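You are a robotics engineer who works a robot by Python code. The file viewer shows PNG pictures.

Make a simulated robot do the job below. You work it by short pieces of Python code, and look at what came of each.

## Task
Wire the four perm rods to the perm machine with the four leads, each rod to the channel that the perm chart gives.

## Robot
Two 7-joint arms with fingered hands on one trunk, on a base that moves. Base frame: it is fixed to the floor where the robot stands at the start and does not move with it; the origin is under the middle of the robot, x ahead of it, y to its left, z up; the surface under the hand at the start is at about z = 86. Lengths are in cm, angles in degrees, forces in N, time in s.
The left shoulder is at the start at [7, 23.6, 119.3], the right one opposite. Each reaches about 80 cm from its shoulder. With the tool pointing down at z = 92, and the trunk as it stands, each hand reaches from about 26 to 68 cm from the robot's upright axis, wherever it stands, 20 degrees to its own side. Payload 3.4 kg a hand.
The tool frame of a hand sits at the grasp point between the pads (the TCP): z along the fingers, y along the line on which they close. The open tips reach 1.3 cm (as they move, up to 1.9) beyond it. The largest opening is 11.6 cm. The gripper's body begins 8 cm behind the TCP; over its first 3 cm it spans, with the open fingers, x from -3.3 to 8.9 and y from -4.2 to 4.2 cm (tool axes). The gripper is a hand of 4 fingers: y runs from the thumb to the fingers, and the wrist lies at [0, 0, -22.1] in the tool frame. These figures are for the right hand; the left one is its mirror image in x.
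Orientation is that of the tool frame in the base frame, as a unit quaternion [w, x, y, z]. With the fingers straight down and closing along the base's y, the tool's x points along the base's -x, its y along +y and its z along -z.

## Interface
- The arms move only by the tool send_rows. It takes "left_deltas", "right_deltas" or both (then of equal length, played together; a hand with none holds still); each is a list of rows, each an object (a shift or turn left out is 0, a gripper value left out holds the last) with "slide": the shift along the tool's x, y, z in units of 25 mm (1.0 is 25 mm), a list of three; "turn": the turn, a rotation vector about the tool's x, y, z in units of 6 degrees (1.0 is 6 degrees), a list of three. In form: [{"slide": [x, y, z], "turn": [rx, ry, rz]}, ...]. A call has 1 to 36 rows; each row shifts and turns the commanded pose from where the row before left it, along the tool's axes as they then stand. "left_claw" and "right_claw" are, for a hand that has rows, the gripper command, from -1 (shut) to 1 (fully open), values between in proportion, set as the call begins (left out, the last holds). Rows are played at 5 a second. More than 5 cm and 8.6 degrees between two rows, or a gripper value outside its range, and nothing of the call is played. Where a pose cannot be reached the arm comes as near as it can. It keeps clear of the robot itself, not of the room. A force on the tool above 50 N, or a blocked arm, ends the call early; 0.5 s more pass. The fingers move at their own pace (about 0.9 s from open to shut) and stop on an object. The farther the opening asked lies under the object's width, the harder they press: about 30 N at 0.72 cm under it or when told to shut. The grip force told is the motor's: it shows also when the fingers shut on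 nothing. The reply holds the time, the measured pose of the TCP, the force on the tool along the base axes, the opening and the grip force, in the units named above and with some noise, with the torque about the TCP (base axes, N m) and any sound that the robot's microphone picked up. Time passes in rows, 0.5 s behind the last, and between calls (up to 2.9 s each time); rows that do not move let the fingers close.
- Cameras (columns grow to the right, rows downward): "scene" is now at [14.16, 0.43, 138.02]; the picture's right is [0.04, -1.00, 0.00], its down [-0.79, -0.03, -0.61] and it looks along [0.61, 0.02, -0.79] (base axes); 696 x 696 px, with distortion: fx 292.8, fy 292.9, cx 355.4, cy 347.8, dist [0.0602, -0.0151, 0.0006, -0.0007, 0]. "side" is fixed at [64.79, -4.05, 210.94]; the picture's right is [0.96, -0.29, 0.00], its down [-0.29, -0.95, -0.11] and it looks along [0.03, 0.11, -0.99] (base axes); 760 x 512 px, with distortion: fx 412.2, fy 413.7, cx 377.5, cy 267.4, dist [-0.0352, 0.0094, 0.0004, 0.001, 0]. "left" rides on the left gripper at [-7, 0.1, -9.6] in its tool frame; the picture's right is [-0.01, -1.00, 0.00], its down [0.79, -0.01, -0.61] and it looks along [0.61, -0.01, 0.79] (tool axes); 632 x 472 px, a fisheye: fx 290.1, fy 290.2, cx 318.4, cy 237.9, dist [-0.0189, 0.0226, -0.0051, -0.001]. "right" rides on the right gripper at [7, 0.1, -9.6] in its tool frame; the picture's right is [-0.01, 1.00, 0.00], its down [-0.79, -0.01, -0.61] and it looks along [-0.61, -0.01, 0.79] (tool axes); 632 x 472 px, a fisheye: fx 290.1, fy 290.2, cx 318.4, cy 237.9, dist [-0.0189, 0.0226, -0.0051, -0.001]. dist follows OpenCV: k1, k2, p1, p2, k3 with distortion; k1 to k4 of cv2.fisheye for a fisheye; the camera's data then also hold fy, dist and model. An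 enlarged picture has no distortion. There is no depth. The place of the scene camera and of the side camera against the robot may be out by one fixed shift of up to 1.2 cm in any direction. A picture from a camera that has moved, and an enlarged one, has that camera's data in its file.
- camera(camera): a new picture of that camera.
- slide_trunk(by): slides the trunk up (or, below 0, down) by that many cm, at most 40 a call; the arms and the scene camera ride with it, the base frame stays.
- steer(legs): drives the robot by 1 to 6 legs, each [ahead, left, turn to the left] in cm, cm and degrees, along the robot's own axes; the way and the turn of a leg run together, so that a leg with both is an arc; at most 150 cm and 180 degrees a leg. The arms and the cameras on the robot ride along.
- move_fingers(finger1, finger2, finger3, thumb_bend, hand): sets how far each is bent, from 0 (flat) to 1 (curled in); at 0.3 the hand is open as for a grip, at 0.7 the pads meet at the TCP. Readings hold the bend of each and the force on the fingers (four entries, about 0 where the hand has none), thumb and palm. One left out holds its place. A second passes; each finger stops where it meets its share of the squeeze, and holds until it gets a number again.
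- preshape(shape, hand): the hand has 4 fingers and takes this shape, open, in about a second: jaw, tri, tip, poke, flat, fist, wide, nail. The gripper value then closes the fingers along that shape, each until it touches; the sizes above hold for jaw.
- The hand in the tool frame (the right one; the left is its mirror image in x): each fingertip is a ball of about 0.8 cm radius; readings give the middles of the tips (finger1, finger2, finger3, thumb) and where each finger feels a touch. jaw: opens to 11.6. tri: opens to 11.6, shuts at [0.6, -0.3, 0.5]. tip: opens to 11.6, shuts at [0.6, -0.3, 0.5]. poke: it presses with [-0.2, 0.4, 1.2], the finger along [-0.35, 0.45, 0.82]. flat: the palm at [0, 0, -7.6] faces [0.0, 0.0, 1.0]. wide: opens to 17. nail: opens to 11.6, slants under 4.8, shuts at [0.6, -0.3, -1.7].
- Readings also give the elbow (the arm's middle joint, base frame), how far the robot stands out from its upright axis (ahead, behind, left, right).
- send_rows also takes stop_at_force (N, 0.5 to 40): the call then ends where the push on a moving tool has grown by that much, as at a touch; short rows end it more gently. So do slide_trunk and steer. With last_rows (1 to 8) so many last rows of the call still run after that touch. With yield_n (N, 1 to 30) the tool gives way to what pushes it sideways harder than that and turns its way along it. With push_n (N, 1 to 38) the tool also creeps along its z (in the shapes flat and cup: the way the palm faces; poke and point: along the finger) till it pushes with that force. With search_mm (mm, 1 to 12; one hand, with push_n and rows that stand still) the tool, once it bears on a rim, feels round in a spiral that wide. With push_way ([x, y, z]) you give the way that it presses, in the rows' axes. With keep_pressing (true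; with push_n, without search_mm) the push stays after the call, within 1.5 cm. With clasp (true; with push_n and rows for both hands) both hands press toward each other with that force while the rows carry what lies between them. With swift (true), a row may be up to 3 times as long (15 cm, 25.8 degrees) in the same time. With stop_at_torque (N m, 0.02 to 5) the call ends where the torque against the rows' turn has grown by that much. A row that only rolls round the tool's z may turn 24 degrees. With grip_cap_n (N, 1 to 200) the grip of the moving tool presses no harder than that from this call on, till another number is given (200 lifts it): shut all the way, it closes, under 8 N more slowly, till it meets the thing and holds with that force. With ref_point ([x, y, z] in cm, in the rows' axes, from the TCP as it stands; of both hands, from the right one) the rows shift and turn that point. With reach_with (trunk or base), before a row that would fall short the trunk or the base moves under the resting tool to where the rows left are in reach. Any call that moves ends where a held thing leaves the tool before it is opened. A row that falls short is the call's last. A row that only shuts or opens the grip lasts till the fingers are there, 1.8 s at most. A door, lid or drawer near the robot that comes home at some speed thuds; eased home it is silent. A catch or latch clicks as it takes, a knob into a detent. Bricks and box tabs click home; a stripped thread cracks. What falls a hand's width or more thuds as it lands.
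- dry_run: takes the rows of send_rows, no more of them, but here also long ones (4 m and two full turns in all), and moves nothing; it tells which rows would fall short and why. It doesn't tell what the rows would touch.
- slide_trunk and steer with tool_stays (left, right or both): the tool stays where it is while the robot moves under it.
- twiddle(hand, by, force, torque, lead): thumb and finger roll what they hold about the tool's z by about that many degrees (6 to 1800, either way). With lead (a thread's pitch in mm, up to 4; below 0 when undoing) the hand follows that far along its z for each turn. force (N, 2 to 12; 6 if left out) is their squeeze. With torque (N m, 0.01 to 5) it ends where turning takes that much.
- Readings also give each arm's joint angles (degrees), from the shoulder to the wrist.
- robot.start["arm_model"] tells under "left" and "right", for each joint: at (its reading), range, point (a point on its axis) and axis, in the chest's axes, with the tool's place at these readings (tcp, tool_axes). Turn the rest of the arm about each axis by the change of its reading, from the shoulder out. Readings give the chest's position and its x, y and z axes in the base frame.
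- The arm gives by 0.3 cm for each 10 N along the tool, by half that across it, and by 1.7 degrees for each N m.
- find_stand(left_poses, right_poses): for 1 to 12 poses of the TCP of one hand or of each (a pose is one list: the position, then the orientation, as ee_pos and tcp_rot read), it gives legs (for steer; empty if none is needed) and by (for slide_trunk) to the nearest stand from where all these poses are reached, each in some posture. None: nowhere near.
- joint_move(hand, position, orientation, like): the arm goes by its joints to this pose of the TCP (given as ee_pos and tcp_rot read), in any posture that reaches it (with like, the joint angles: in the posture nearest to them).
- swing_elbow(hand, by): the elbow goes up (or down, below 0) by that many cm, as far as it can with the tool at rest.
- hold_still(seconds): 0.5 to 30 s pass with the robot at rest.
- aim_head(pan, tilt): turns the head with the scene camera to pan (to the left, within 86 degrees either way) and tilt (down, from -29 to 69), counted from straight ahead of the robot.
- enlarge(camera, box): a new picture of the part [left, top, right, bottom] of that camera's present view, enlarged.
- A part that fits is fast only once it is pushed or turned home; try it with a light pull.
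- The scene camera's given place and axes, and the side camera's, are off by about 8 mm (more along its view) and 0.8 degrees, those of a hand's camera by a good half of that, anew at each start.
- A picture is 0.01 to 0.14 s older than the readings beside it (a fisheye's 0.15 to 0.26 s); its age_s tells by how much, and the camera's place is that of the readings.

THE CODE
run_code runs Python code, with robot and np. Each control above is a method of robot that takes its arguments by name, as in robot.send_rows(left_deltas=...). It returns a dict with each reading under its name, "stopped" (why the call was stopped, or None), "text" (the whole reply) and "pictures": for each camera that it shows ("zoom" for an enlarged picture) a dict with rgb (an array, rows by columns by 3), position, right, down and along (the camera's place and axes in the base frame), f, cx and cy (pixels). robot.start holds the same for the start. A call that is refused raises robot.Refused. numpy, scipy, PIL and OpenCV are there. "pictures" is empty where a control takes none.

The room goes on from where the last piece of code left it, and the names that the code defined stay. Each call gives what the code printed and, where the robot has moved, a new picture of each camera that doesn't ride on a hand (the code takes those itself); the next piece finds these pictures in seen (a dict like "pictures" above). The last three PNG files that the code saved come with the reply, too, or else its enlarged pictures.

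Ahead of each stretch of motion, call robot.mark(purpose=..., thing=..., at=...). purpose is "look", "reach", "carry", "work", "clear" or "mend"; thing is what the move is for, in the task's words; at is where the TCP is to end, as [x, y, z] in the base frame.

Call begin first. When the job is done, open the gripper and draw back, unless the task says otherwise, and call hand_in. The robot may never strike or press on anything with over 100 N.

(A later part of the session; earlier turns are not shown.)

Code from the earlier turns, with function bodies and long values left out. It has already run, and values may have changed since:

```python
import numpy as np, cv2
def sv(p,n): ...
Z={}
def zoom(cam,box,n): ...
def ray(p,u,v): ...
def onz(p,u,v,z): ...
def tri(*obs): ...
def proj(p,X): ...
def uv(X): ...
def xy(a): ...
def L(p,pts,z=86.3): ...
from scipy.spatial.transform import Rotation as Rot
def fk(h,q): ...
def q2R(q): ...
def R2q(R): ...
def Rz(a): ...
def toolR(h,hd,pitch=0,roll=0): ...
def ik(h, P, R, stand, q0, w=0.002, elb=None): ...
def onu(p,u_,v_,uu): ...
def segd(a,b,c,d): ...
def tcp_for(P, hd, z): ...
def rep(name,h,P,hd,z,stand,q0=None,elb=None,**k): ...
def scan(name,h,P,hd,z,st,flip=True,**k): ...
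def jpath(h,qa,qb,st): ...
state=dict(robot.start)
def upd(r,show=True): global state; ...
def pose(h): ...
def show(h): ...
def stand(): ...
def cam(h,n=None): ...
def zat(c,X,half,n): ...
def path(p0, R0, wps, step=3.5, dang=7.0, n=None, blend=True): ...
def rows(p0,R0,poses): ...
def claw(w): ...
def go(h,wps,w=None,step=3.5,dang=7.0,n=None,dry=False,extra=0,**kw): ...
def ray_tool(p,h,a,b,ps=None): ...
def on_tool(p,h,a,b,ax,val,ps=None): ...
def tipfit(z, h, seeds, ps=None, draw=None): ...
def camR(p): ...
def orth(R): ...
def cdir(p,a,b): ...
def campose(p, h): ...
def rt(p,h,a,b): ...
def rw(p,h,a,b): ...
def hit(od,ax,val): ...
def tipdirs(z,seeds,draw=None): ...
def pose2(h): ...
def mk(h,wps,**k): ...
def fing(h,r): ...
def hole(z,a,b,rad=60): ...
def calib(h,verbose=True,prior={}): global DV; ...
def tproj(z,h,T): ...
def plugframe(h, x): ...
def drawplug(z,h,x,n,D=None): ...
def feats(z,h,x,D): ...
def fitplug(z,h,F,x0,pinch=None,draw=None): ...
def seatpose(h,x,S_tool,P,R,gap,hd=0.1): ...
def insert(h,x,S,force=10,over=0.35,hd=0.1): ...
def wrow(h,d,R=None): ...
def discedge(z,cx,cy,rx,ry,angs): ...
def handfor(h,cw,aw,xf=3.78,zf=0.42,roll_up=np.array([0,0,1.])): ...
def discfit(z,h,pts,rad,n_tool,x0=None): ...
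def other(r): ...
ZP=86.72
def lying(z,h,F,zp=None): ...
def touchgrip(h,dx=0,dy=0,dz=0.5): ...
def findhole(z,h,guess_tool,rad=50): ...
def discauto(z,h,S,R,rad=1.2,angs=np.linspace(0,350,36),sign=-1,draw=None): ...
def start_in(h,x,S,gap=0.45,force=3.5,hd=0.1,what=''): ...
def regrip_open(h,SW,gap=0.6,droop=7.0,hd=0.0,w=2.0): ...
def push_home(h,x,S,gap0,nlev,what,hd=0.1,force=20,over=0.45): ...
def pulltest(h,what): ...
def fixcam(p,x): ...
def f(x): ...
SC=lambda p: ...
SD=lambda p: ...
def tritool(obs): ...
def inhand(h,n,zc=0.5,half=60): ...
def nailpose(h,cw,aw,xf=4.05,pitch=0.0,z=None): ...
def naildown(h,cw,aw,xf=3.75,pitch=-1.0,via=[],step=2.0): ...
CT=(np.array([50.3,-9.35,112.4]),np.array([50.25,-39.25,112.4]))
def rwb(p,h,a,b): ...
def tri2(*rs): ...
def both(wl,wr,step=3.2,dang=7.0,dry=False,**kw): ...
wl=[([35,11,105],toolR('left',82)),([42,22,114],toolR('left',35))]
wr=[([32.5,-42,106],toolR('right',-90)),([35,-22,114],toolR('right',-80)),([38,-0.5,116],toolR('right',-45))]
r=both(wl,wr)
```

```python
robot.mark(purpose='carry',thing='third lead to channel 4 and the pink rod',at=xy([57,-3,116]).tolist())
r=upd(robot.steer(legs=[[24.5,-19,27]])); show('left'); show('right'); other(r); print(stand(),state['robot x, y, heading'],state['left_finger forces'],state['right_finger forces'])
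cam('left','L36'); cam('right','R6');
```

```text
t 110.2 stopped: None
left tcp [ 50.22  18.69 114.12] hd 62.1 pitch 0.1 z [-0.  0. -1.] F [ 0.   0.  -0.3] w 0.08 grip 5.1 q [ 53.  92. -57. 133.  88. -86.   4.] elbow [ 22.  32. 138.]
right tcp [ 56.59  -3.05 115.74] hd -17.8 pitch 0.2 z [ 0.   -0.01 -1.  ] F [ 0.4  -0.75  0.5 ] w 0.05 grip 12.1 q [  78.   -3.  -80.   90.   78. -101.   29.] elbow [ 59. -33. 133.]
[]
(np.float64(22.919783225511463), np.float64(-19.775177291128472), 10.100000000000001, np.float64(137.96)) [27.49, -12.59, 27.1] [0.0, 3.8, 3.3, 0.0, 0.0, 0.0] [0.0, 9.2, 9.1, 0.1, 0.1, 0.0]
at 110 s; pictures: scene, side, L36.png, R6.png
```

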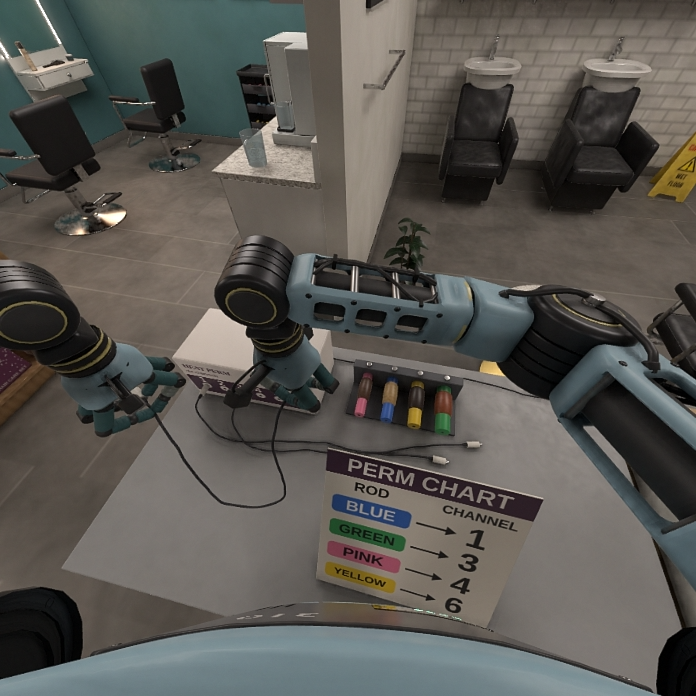

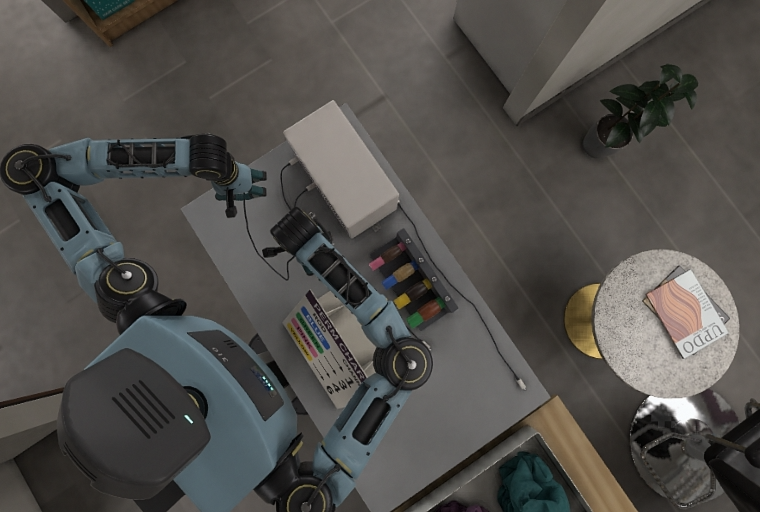

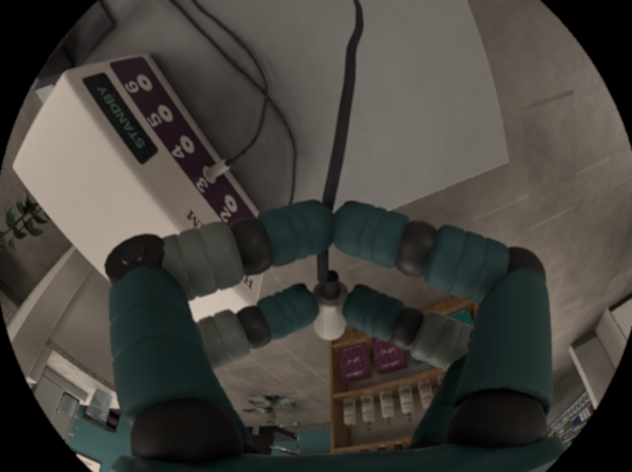

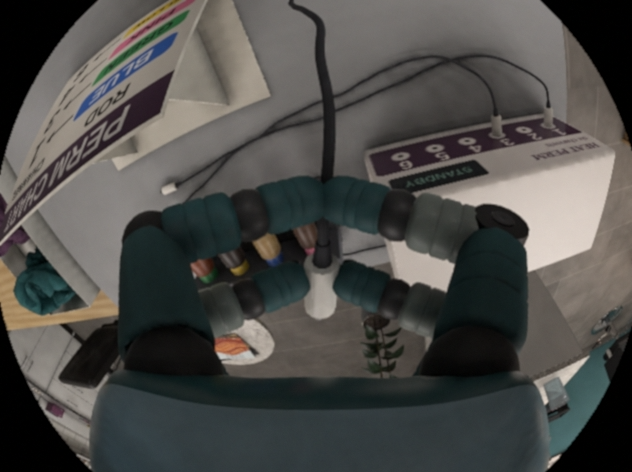

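```python
print([hit(rw(Z['L36'],'left',a,b),2,91.5) for a,b in [(146,83),(167,114),(188,147)]])
print([hit(rw(Z['R6'],'right',a,b),2,91.5) for a,b in [(401,157),(436,148),(468,140)]])
Z['R6']['ps']=pose2('right')
zat('scene',(66,-24,90),70,'S36'); zat('right',(66,-17,91.4),60,'R6a')['ps']=Z['R6']['ps']; zat('right',(65.7,9.6,91.5),55,'R6b')['ps']=Z['R6']['ps']
```

```text
[array([65.82,  4.97, 91.5 ]), array([65.83,  9.73, 91.5 ]), array([66.09, 14.61, 91.5 ])]
[array([66.04,  4.98, 91.5 ]), array([65.92,  9.89, 91.5 ]), array([65.77, 14.68, 91.5 ])]
at 112 s; pictures: S36.png, R6a.png, R6b.png
```

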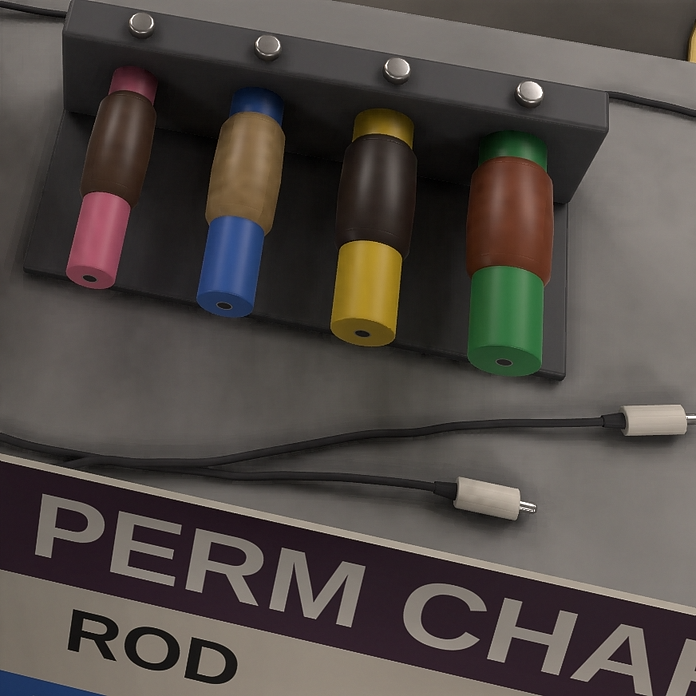

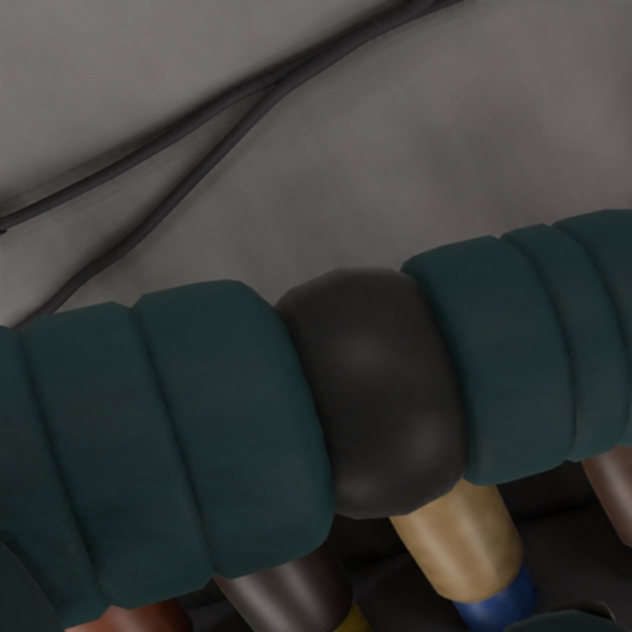

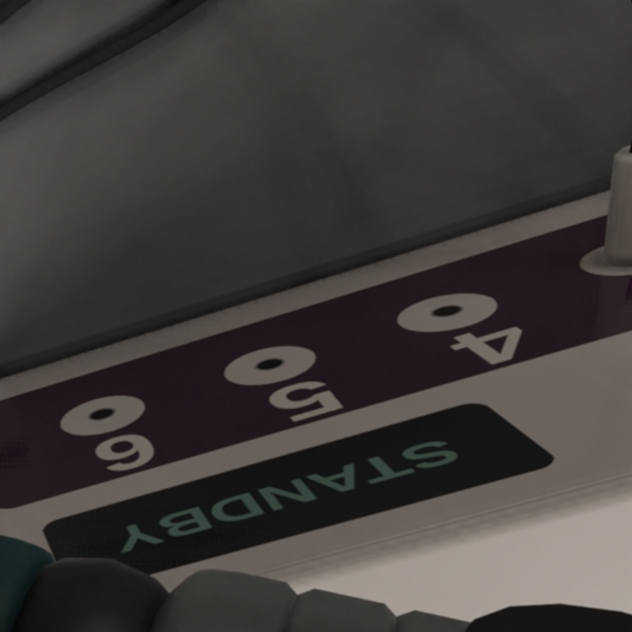

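```python
RODS={n:uv(onz(SC(Z['S36']),a,b,91.5)) for n,(a,b) in dict(pink=(89,279),blue=(224,306),yellow=(362,334),green=(504,363)).items()}; print(RODS)
print('A-r',[uv(onz(SC(Z['S36']),a,b,ZP)) for a,b in [(537,509),(519,505),(456,492)]],'B-r',[uv(onz(SC(Z['S36']),a,b,ZP)) for a,b in [(686,419),(624,420)]])
x35=fitplug(Z['L35a'],'left',dict(eb=179,el=284,er=349,kb=257,kl=274,kr=358,bl=243,br=390,fb=436,fl=250,fr=380),[4.1,0,-1.2,0,-5])
xr5=fitplug(Z['R5a'],'right',dict(eb=146,el=299,er=366,kb=242,kl=287,kr=372,bl=255,br=402,fb=459,fl=257,fr=390,pb=471,px=320),[-3.7,0,-1.6,0,0])
wl=[([55,15,100],toolR('left',20,pitch=3)),([58.3,14.5,90.5],toolR('left',0,pitch=7))]
wr=[([58.5,-3.5,108],toolR('right',-25)),([59.5,-5,97],toolR('right',-20))]
both(wl,wr,dry=True)
robot.mark(purpose='carry',thing='third lead to channel 4 and the pink rod',at=xy([58.3,14.5,90.5]).tolist())
r=both(wl,wr,step=2.6)
def clear(h):
    st=stand(); p,r_,pts=fk(h,np.array(state[h+'_joint angles'])); pts=pts@Rz(st[2]).T+[st[0],st[1],st[3]]
    return round(min(segd(pts[3],pts[5],*CT),segd(pts[1],pts[3],*CT)),1)
print('chart clearance',clear('right'))
cam('left','L37'); inhand('left','L37a',-1.3,80); cam('right','R7');
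```

```text
{'pink': array([ 65.83, -10.48,  91.5 ]), 'blue': array([ 65.89, -16.99,  91.5 ]), 'yellow': array([ 65.93, -23.47,  91.5 ]), 'green': array([ 65.96, -29.96,  91.5 ])}
A-r [array([ 61.36, -32.74,  86.72]), array([ 61.36, -31.92,  86.72]), array([ 61.32, -29.03,  86.72])] B-r [array([ 67.22, -39.57,  86.72]), array([ 66.52, -36.67,  86.72])]
plug [ 4.05 -0.1  -1.12 -2.06 -5.42] sd [0.07 0.01 0.04 0.18 0.44] rms 0.66 pin tip [ 5.01 -0.14 -1.03]
plug [-3.67  0.03 -1.58 -1.29 -0.13] sd [0.06 0.01 0.04 0.14 0.42] rms 1.25 pin tip [-4.64  0.01 -1.58]
12 every row is in reach
left fingertips at the last pose, as now bent (base frame): [[49.8, 29.6, 92.1], [53.5, 30.2, 92.6], [52.8, 32.5, 92.6], [49.4, 30.8, 92.2]]
right fingertips at the last pose, as now bent (base frame): [[56.3, 13.4, 98.9], [60.2, 13.7, 98.9], [60.0, 11.4, 99.0], [56.3, 12.2, 98.8]]
t 115.5 stopped: None
left tcp [58.56 14.49 90.8 ] hd 0.3 pitch 7.2 z [ 0.12 -0.   -0.99] F [ 0.59 -0.81  0.9 ] w 0.06 grip 4.4 q [ 38.  60. -74. 103.  53. -62. -52.] elbow [ 32.  28. 126.]
right tcp [59.44 -5.08 97.02] hd -20.1 pitch -0.0 z [ 0.  0. -1.] F [-0.29  0.09 -0.2 ] w 0.03 grip 11.6 q [ 63.   0. -94.  78.  64. -81.  21.] elbow [ 57. -35. 126.]
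[]
[0.1, 3.2, 3.0, 0.0, 0.0, 0.0] [0.0, 8.8, 8.7, 0.0, 0.1, 0.1]
chart clearance 11.7
at 116 s; pictures: scene, side, L37.png, L37a.png, R7.png
```

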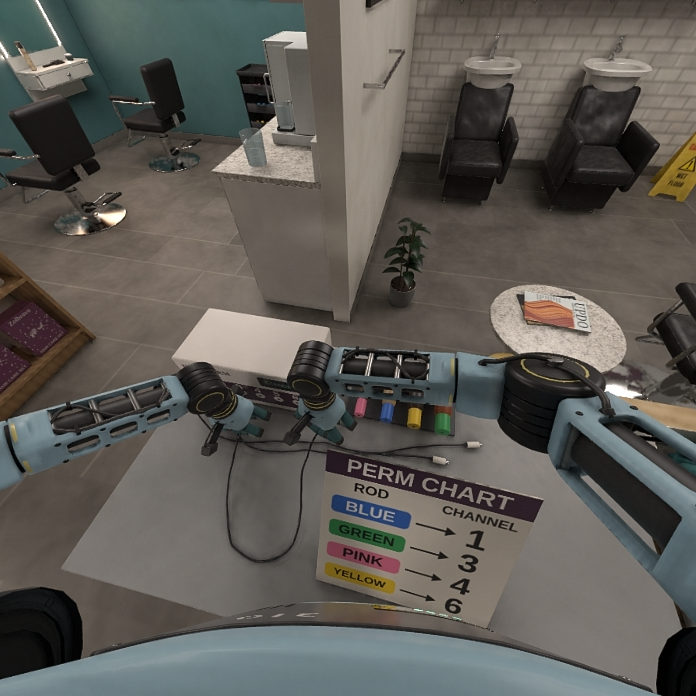

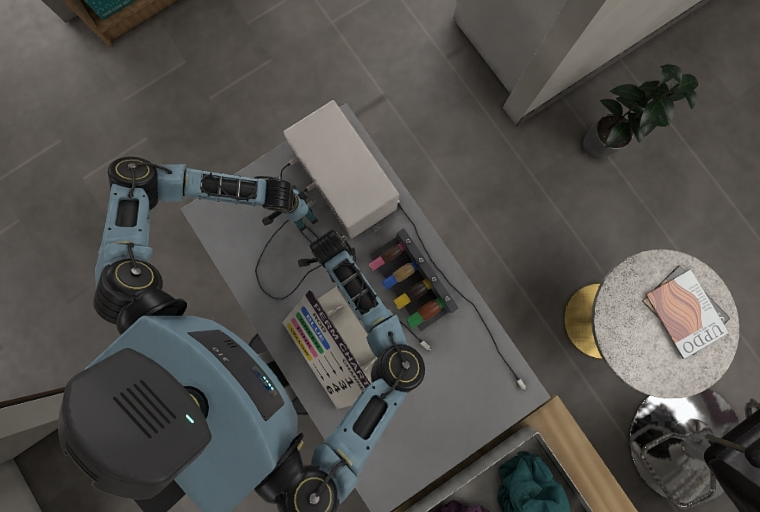

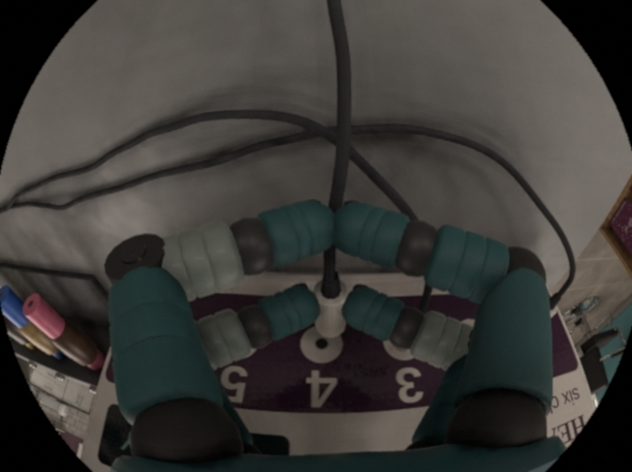

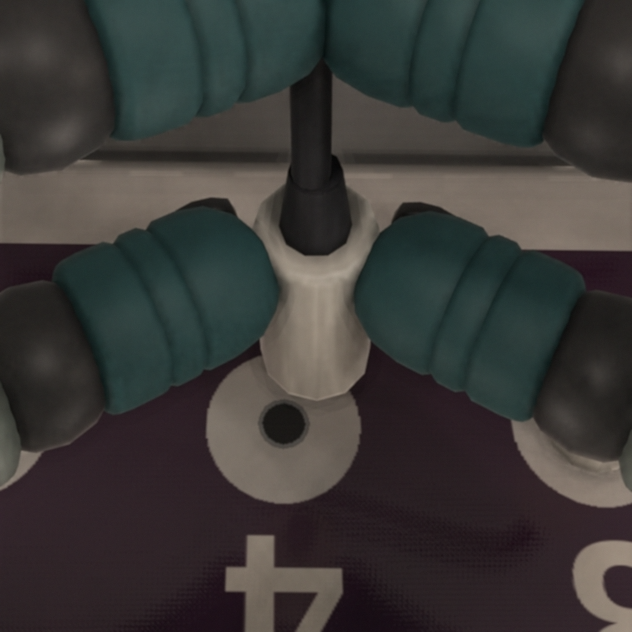

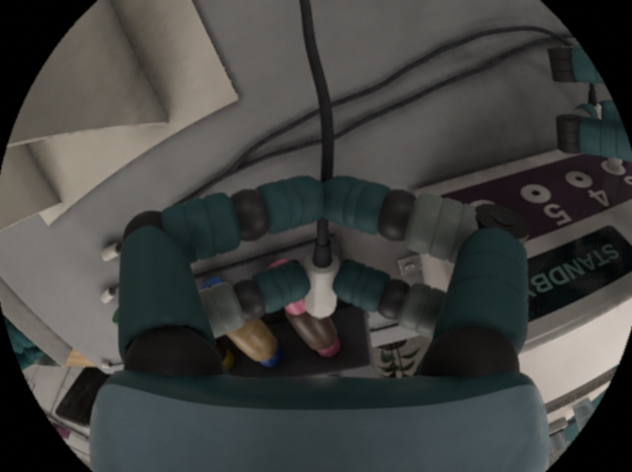

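```python
x37=fitplug(Z['L37a'],'left',dict(eb=190,el=288,er=345,kb=256,kl=279,kr=351,bl=253,br=380,fb=401,fl=259,fr=371),[4.1,0,-1.2,0,-5],draw='a.png')
P,R=pose2('left'); hx,hy,n=hole(Z['L37a'],284,424,40)
S37,er=discauto(Z['L37a'],'left',hit(rt(Z['L37a'],'left',hx,hy),0,7.2),R,angs=np.linspace(-20,200,23)); print(S37,er,hit(rt(Z['L37a'],'left',hx,hy),0,S37[0]),P+R@S37)
zat('right',(62.5,14.5,92),45,'R7a')['ps']=pose2('right'); zat('right',(66,-10.5,91.5),45,'R7b')['ps']=pose2('right')
```

```text
plug [ 3.97 -0.12 -1.02 -2.17 -7.87] sd [0.08 0.01 0.05 0.21 0.48] rms 0.82 pin tip [ 4.92 -0.16 -0.89]
[7.41 0.22 0.03] 0.007 [7.41 0.21 0.03] [65.87 14.34 91.67]
at 116 s; pictures: a.png, R7a.png, R7b.png
```

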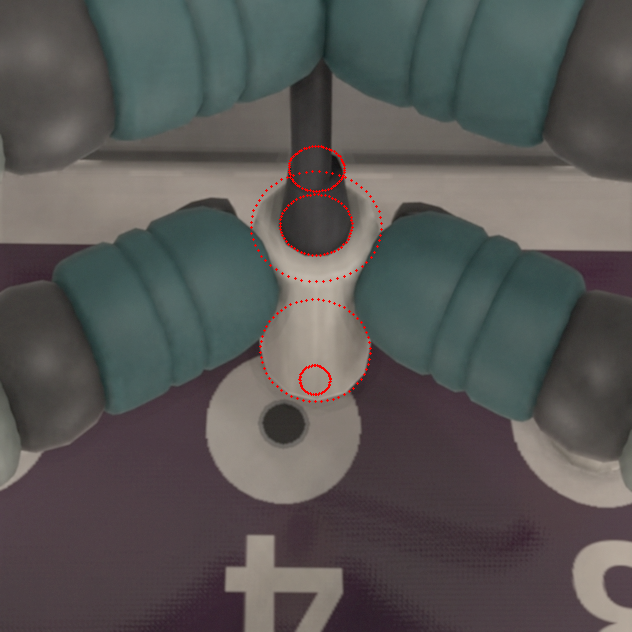

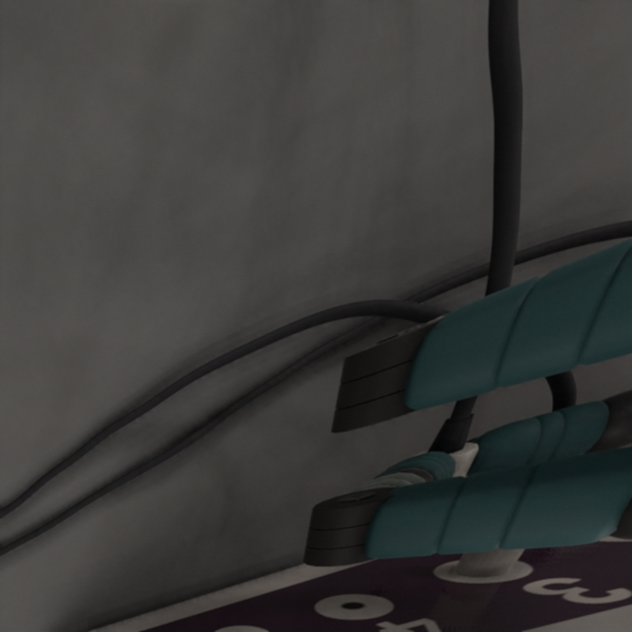

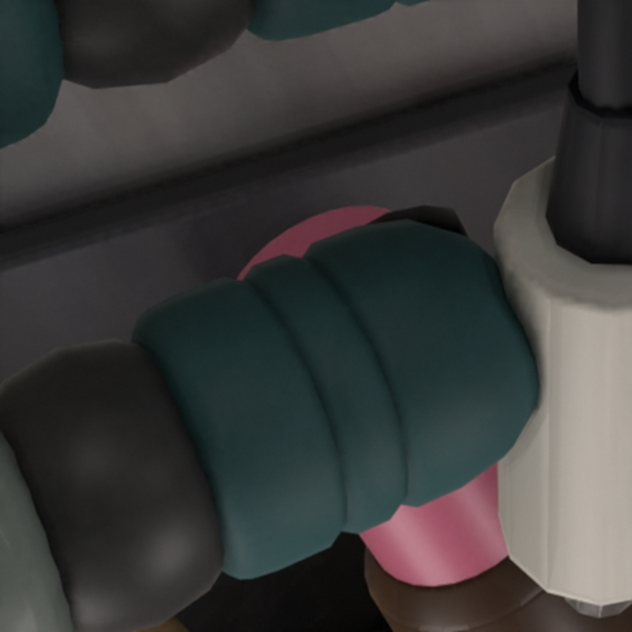

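```python
SW=start_in('left',x37,[7.41,0.21,0.03],gap=0.72,force=3,what='third plug into channel 4')
inhand('left','L38a',-1.3,70);
```

```text
t 117.9 stopped: None
left tcp [61.01 14.32 89.96] hd -2.1 pitch 7.9 z [ 0.14 -0.01 -0.99] F [-1.51 -0.48  0.  ] w 0.06 grip 5.0 q [ 41.  56. -76.  96.  55. -61. -57.] elbow [ 34.  27. 125.]
[[-1.91, 0.67, -1.72], [1.88, 1.11, -1.75], [1.88, -1.2, -1.77], [-1.97, -0.63, -1.78]] [0.0, 3.1, 2.9, 0.1, 0.1, 0.1] ['left_touch: [-, [1.84, 0.59, -1.55], [1.89, -0.6, -1.48], -]', 'right_touch: [-, [-1.75, 0.74, -1.73], [-1.81, -0.59, -1.71], -]']
[]
aim [61.36 14.36 90.12] now [61.02 14.37 89.93]
at 118 s; pictures: scene, side, L38a.png
```

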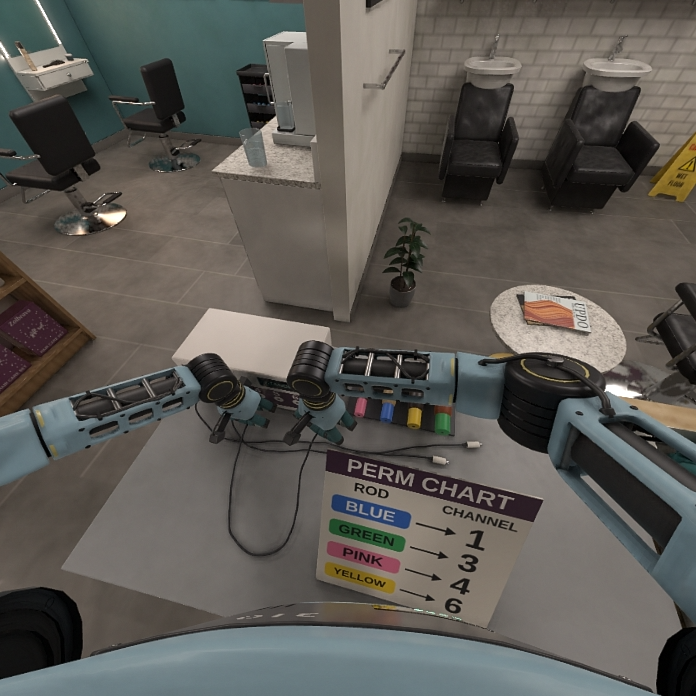

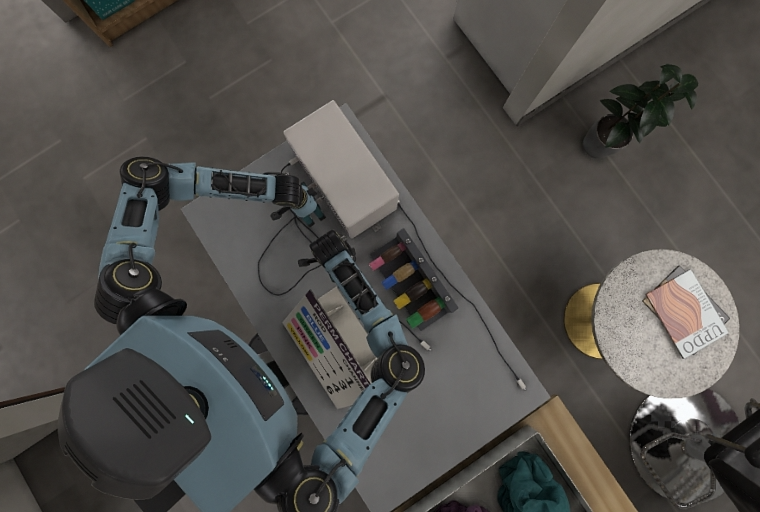

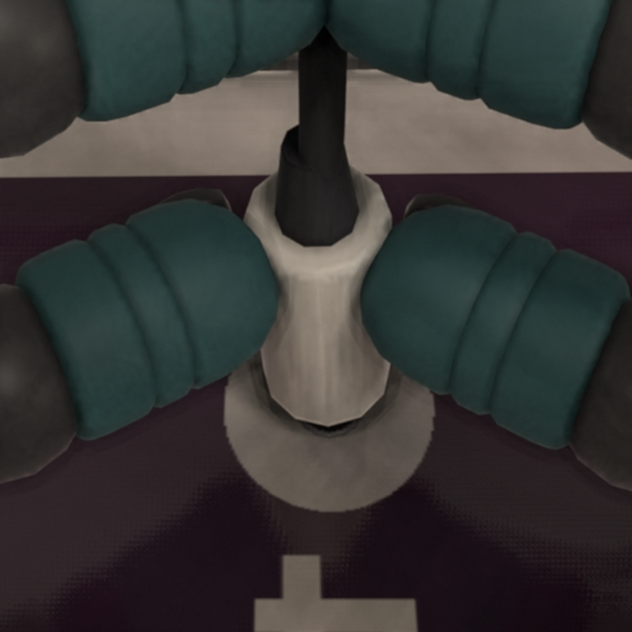

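```python
x38=fitplug(Z['L38a'],'left',dict(el=280,kb=246,kl=275,kr=358,bl=244,br=392,fb=427,fl=261,fr=389),[4.1,0,-1.2,0,-5],draw='a.png')
P,R=pose2('left'); S38,er=discauto(Z['L38a'],'left',R.T@(SW-P),R,angs=np.linspace(-10,190,21),draw='b.png'); print(S38,er,P+R@S38)
c,a,l,up=plugframe('left',x38); print('tip-socket',R@(c+a*0.96-S38),'axis',R@a)
```

```text
plug [ 4.   -0.21 -1.04 -4.24 -5.23] sd [0.07 0.01 0.05 0.2  0.51] rms 0.48 pin tip [ 4.96 -0.29 -0.96]
[ 4.93 -0.29 -0.9 ] 0.015 [65.79 14.48 91.49]
tip-socket [ 0.02 -0.01  0.06] axis [1.   0.04 0.04]
at 118 s; pictures: a.png, b.png
```

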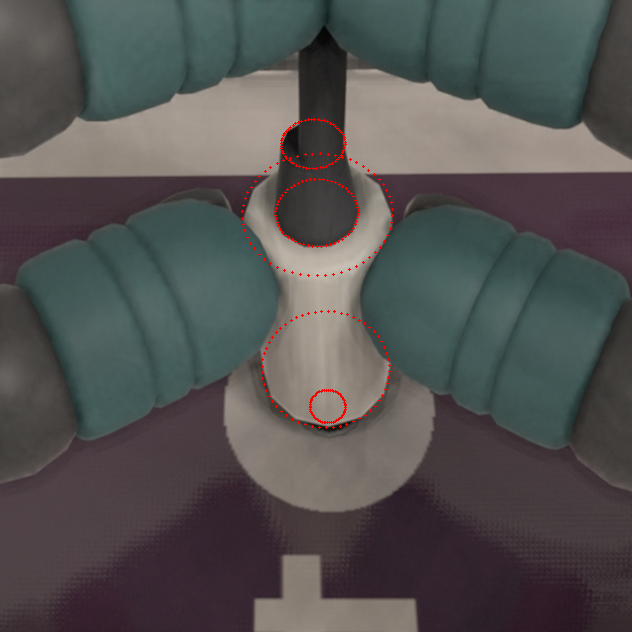

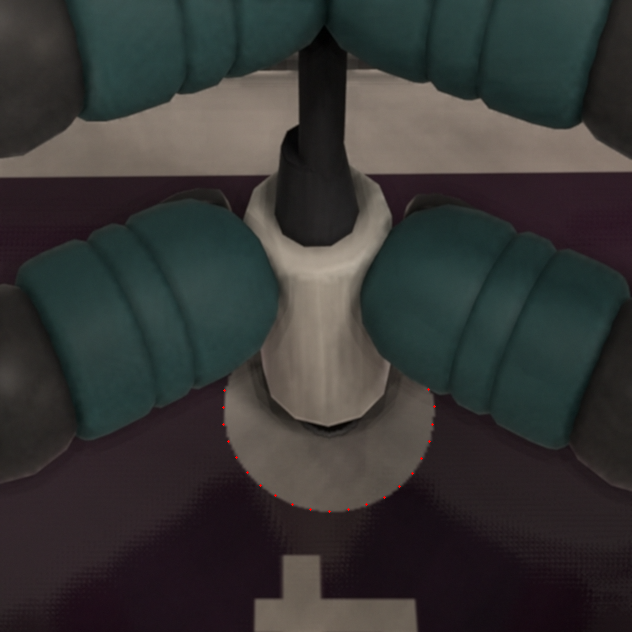

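```python
robot.mark(purpose='work',thing='push the third plug home in channel 4',at=xy(P+[0.95,0.1,0.1]).tolist())
rws=[wrow('left',[0.1,0.09,0.09]),wrow('left',[0.15,0,0]),{}]+[wrow('left',[0.26,0,0])]*5
r=upd(robot.send_rows(left_deltas=rws,left_claw=-1,grip_cap_n=16,stop_at_force=18)); show('left'); fing('left',r); other(r); print(state['left_wrist_torque'])
inhand('left','L39a',-1.3,70);
```

```text
t 120.0 stopped: None
left tcp [62.43 14.49 90.32] hd -2.1 pitch 7.9 z [ 0.14 -0.01 -0.99] F [-8.87  0.41  4.8 ] w 0.07 grip 4.9 q [ 43.  53. -75.  93.  56. -62. -59.] elbow [ 35.  27. 125.]
[[-1.88, 0.64, -1.82], [1.93, 0.86, -1.88], [1.84, -0.98, -1.88], [-1.95, -0.5, -1.86]] [0.0, 0.4, 2.0, 0.0, 0.0, 0.1] ['left_touch: [-, [1.4, 0.53, -1.08], [2.09, -0.66, -0.95], -]', 'right_touch: [-, [-1.83, 0.7, -1.65], [-1.92, -0.67, -1.75], -]']
[]
[0.01, -0.04, 0.07]
at 120 s; pictures: scene, side, L39a.png
```

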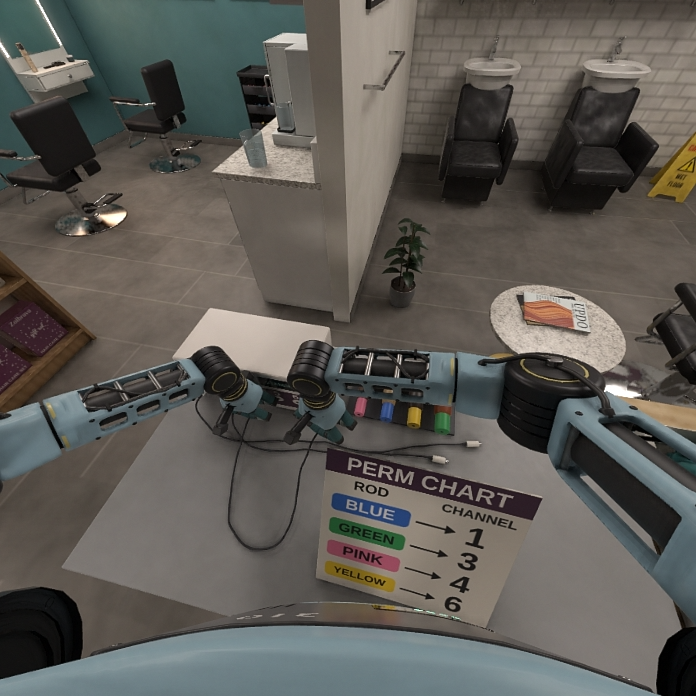

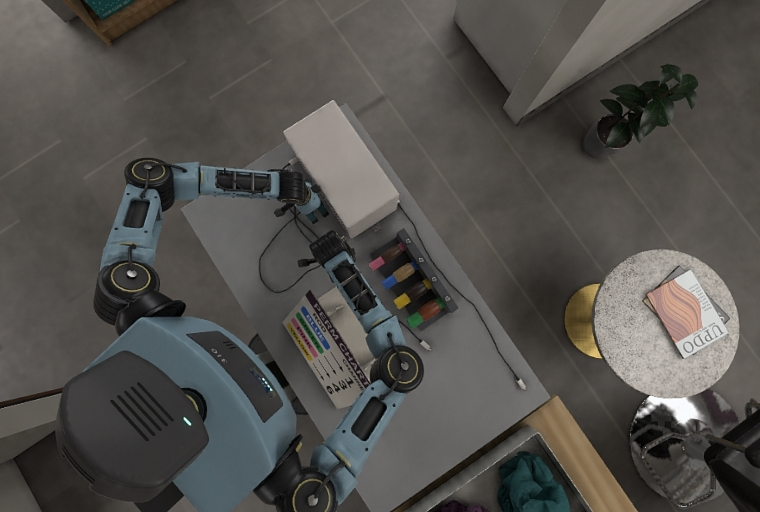

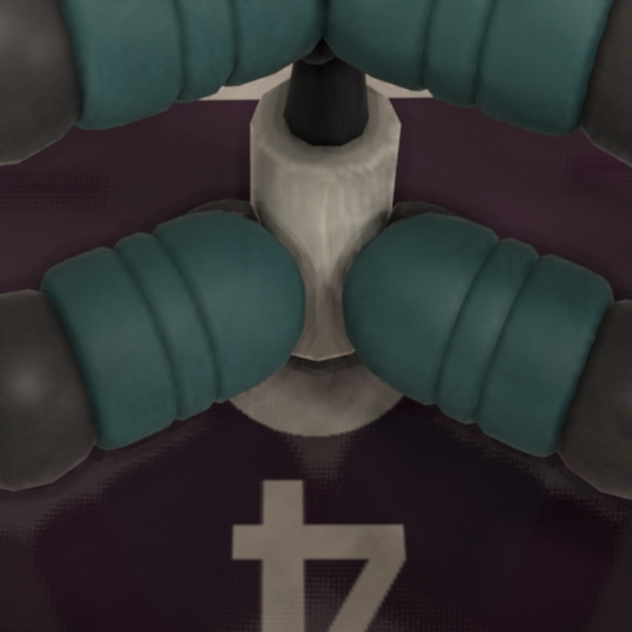

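```python
x39=fitplug(Z['L39a'],'left',dict(kb=147,kl=284,kr=369,bl=250,br=401,fb=360,el=293,er=362),[3.4,0,-.8,0,-3],draw='a.png')
P,R=pose2('left'); S39,er=discauto(Z['L39a'],'left',R.T@(np.array([65.79,14.48,91.49])-P),R,angs=np.linspace(48,132,13),draw='b.png'); print(S39,er,P+R@S39, R.T@(np.array([65.79,14.48,91.49])-P))
c,a,l,up=plugframe('left',x39); print('front-socket',P+R@c-[65.79,14.48,91.49],'axis',R@a)
zat('right',(63.5,14.5,92),45,'R8a')['ps']=pose2('right')
```

```text
plug [ 3.13 -0.15 -0.86 -1.72 -1.78] sd [0.07 0.03 0.05 0.49 0.59] rms 0.94 pin tip [ 4.1  -0.18 -0.83]
[ 3.51 -0.07 -0.9 ] 0.003 [65.77 14.46 91.59] [ 3.51 -0.09 -0.79]
front-socket [-0.38  0.08  0.02] axis [ 0.99 -0.01  0.1 ]
at 120 s; pictures: a.png, b.png, R8a.png
```

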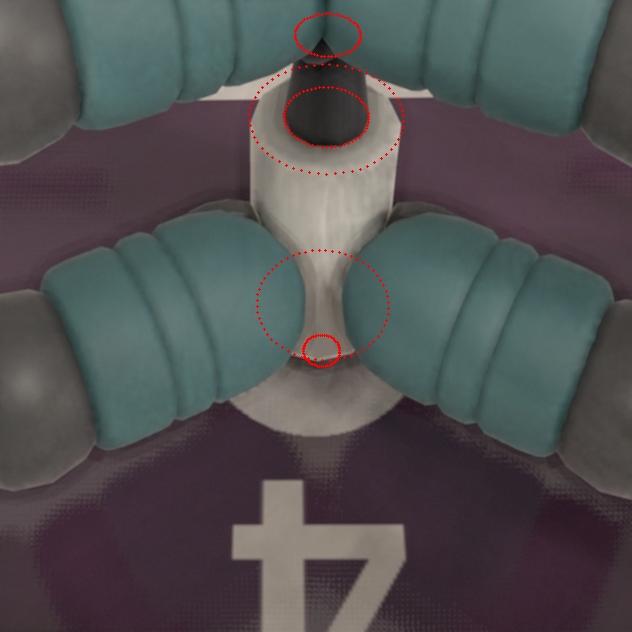

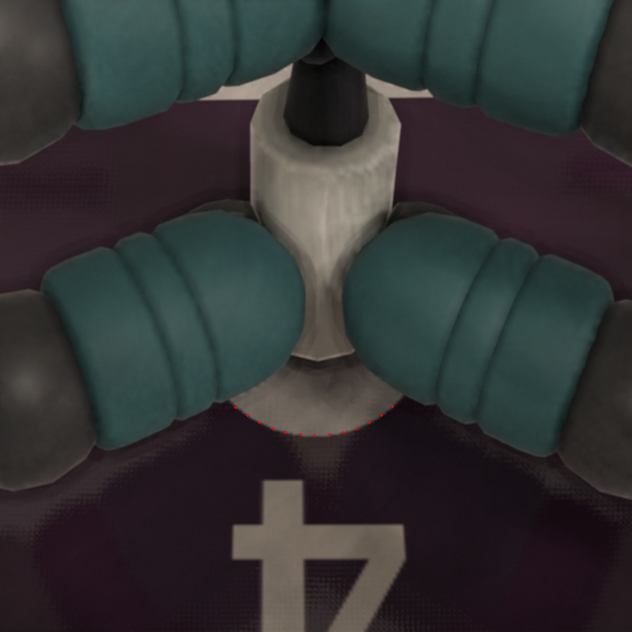

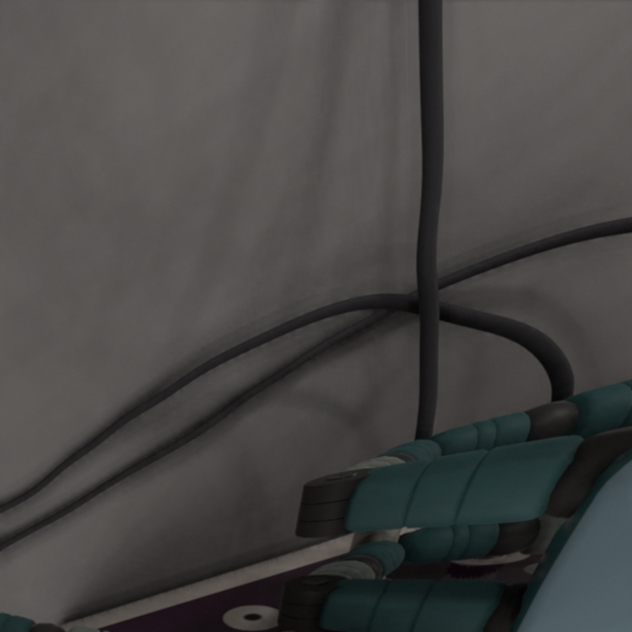

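```python
SW=np.array([65.79,14.48,91.5])
def nailfor(h,cw,aw,xf=4.0,zf=-1.82,extra=0.0,roll=0.0):
    hd=np.degrees(np.arctan2(aw[1],aw[0])); pt=np.degrees(np.arcsin(aw[2])); s=1 if h=='left' else -1
    R=Rot.from_rotvec(aw*np.radians(roll)).as_matrix()@toolR(h,hd,pitch=pt+extra)
    return cw-aw*(xf-1.9)-R@np.array([s*1.9,-0.03 if h=='left' else 0.0,zf]),R
aw=np.array([np.cos(np.radians(8)),0,np.sin(np.radians(8))]); Pn,Rn=nailfor('left',SW+[-0.6,0,-0.02],aw,extra=4,roll=7)
P,R=pose2('left'); Pc=P+[0.3,0,-0.14]
robot.mark(purpose='mend',thing='regrip the third plug on its axis',at=xy(Pn).tolist())
mid=P+[-0.1,0,0]; ps=[(mid,R)]+path(mid,R,[(Pn,Rn)],n=3)
r=upd(robot.send_rows(left_deltas=rows(Pc,R,ps),left_claw=claw(2.3),grip_cap_n=200)); show('left'); fing('left',r); other(r)
inhand('left','L40a',-1.3,70);
```

```text
t 121.4 stopped: None
left tcp [61.72 14.61 89.01] hd -0.5 pitch 11.7 z [ 0.2   0.12 -0.97] F [-0.13  0.25 -0.2 ] w 2.34 grip 0.0 q [ 40.  53. -77.  98.  41. -62. -45.] elbow [ 34.  26. 124.]
[[-1.93, 2.0, -1.85], [1.94, 1.95, -1.81], [1.9, -2.0, -1.67], [-1.94, -1.97, -1.72]] [0.0, 0.1, 0.0, 0.0, 0.0, 0.0] ['right_touch: [-, [-1.86, 0.7, -1.73], [-1.86, -0.6, -1.69], -]']
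[]
at 121 s; pictures: scene, side, L40a.png
```

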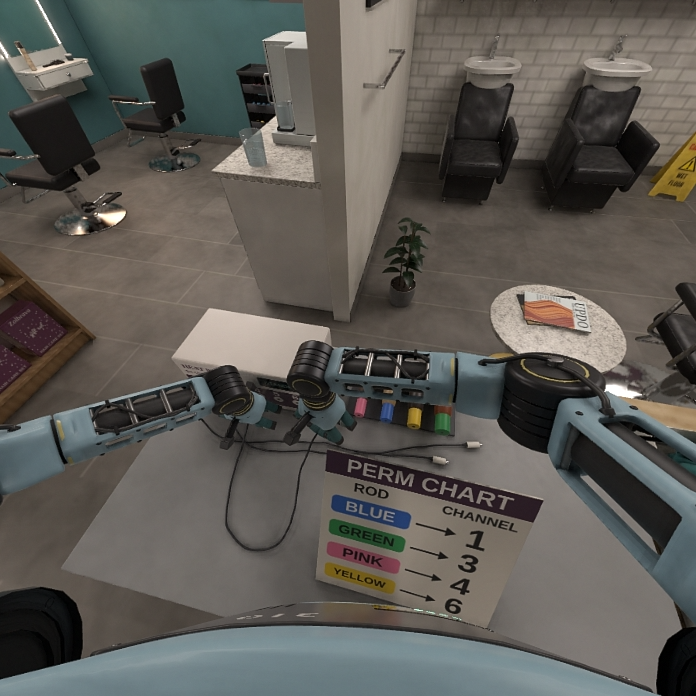

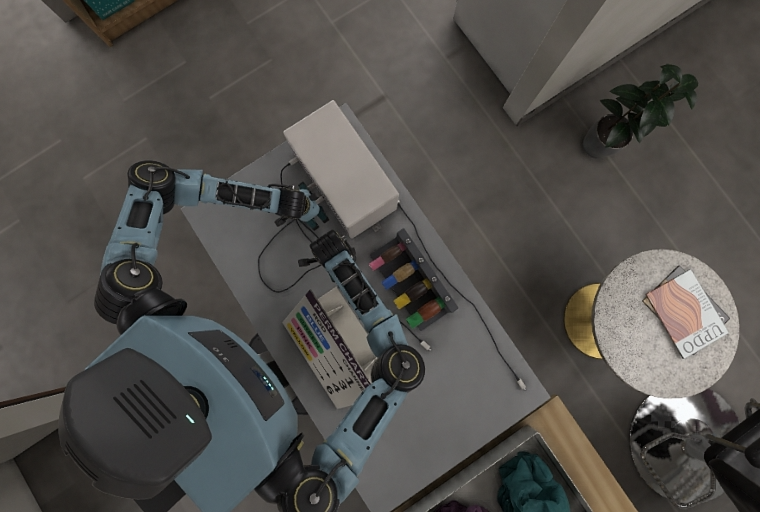

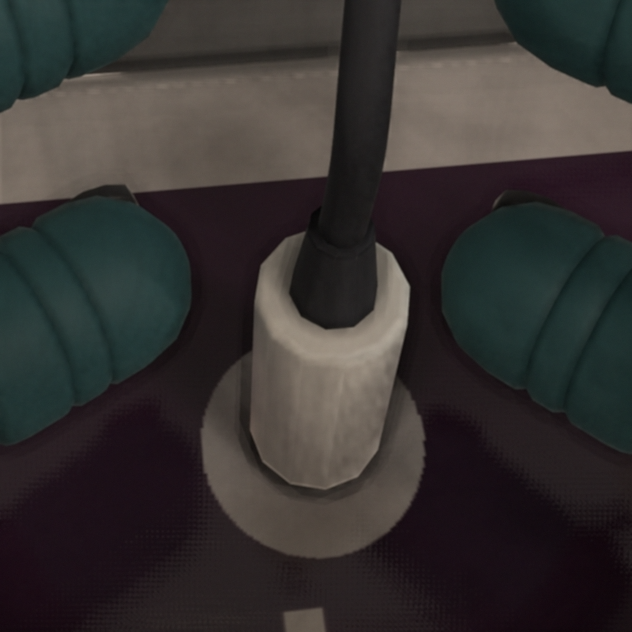

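```python
x40=fitplug(Z['L40a'],'left',dict(eb=258,el=306,er=376,kb=329,kl=290,kr=377,bl=256,br=411,fb=490,fl=249,fr=383),[4.1,0,-1.8,0,-5],draw='a.png')
P,R=pose2('left'); S40,er=discauto(Z['L40a'],'left',R.T@(SW-P),R,angs=np.linspace(-10,190,21)); print(S40,er,P+R@S40)
c,a,l,up=plugframe('left',x40); print('front-socket',R@(c-S40),'axis',R@a,'at pinch',c-a*(c[0]-1.9))
```

```text
plug [ 4.09 -0.1  -1.68  0.76 -8.91] sd [0.07 0.01 0.04 0.17 0.35] rms 0.7 pin tip [ 5.04 -0.09 -1.53]
[ 4.47 -0.08 -1.62] 0.013 [65.77 14.47 91.44]
front-socket [-0.39  0.02 -0.02] axis [ 1.   -0.    0.05] at pinch [ 1.93 -0.13 -2.02]
at 121 s; pictures: a.png
```

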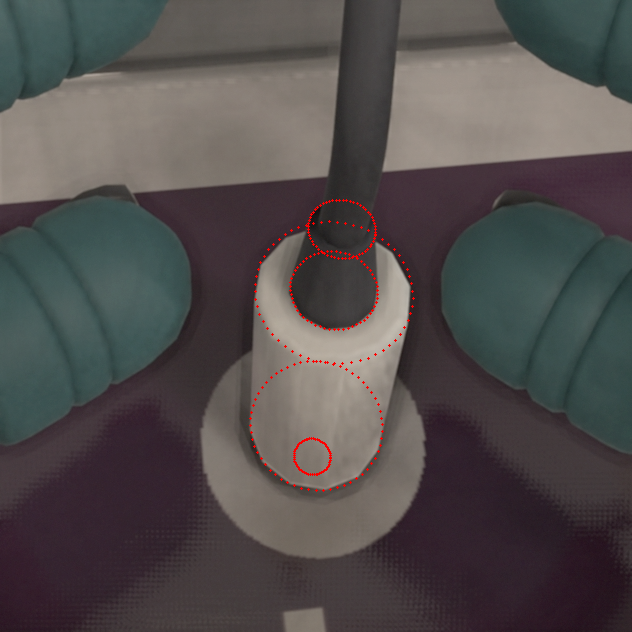

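```python
r=upd(robot.send_rows(left_deltas=[{'slide':[0.15/2.5,-0.09/2.5,-0.19/2.5]}]))
r=upd(robot.send_rows(left_deltas=[{}],left_claw=-1)); show('left'); fing('left',r)
robot.mark(purpose='work',thing='push the third plug home in channel 4',at=xy(pose('left')[0]+[0.4,0,0.1]).tolist())
r=upd(robot.send_rows(left_deltas=[wrow('left',[0.1,0,0.08])]+[wrow('left',[0.2,0,0])]*4,stop_at_force=22)); show('left'); fing('left',r); other(r)
inhand('left','L41a',-1.3,70);
```

```text
t 122.0 stopped: None
t 123.8 stopped: None
left tcp [61.74 14.51 89.17] hd -0.6 pitch 11.7 z [ 0.2   0.12 -0.97] F [0.63 0.02 1.  ] w 0.25 grip 30.3 q [ 40.  53. -77.  98.  41. -63. -46.] elbow [ 34.  27. 124.]
[[-1.9, 0.75, -1.83], [1.88, 1.02, -1.82], [1.92, -1.33, -1.81], [-1.92, -0.72, -1.76]] [0.0, 26.4, 26.1, 0.1, 0.0, 0.0] ['left_touch: [-, [1.85, 0.56, -1.94], [1.93, -0.81, -1.97], -]', 'right_touch: [-, [-1.81, 0.66, -1.73], [-1.93, -0.52, -1.68], -]']
t 125.2 stopped: None
left tcp [62.16 14.68 89.33] hd -0.7 pitch 11.9 z [ 0.2   0.13 -0.97] F [-12.58  -2.85  -1.6 ] w 0.25 grip 29.9 q [ 41.  52. -77.  96.  42. -63. -47.] elbow [ 34.  26. 124.]
[[-1.9, 0.75, -1.83], [1.88, 1.02, -1.82], [1.88, -1.22, -1.81], [-1.92, -0.72, -1.76]] [0.0, 28.7, 26.1, 0.0, 0.0, 0.0] ['left_touch: [-, [1.94, 0.69, -1.95], [1.91, -0.8, -1.84], -]', 'right_touch: [-, [-1.86, 0.68, -1.67], [-1.96, -0.51, -1.77], -]']
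['heard: snap']
at 125 s; pictures: scene, side, L41a.png
```

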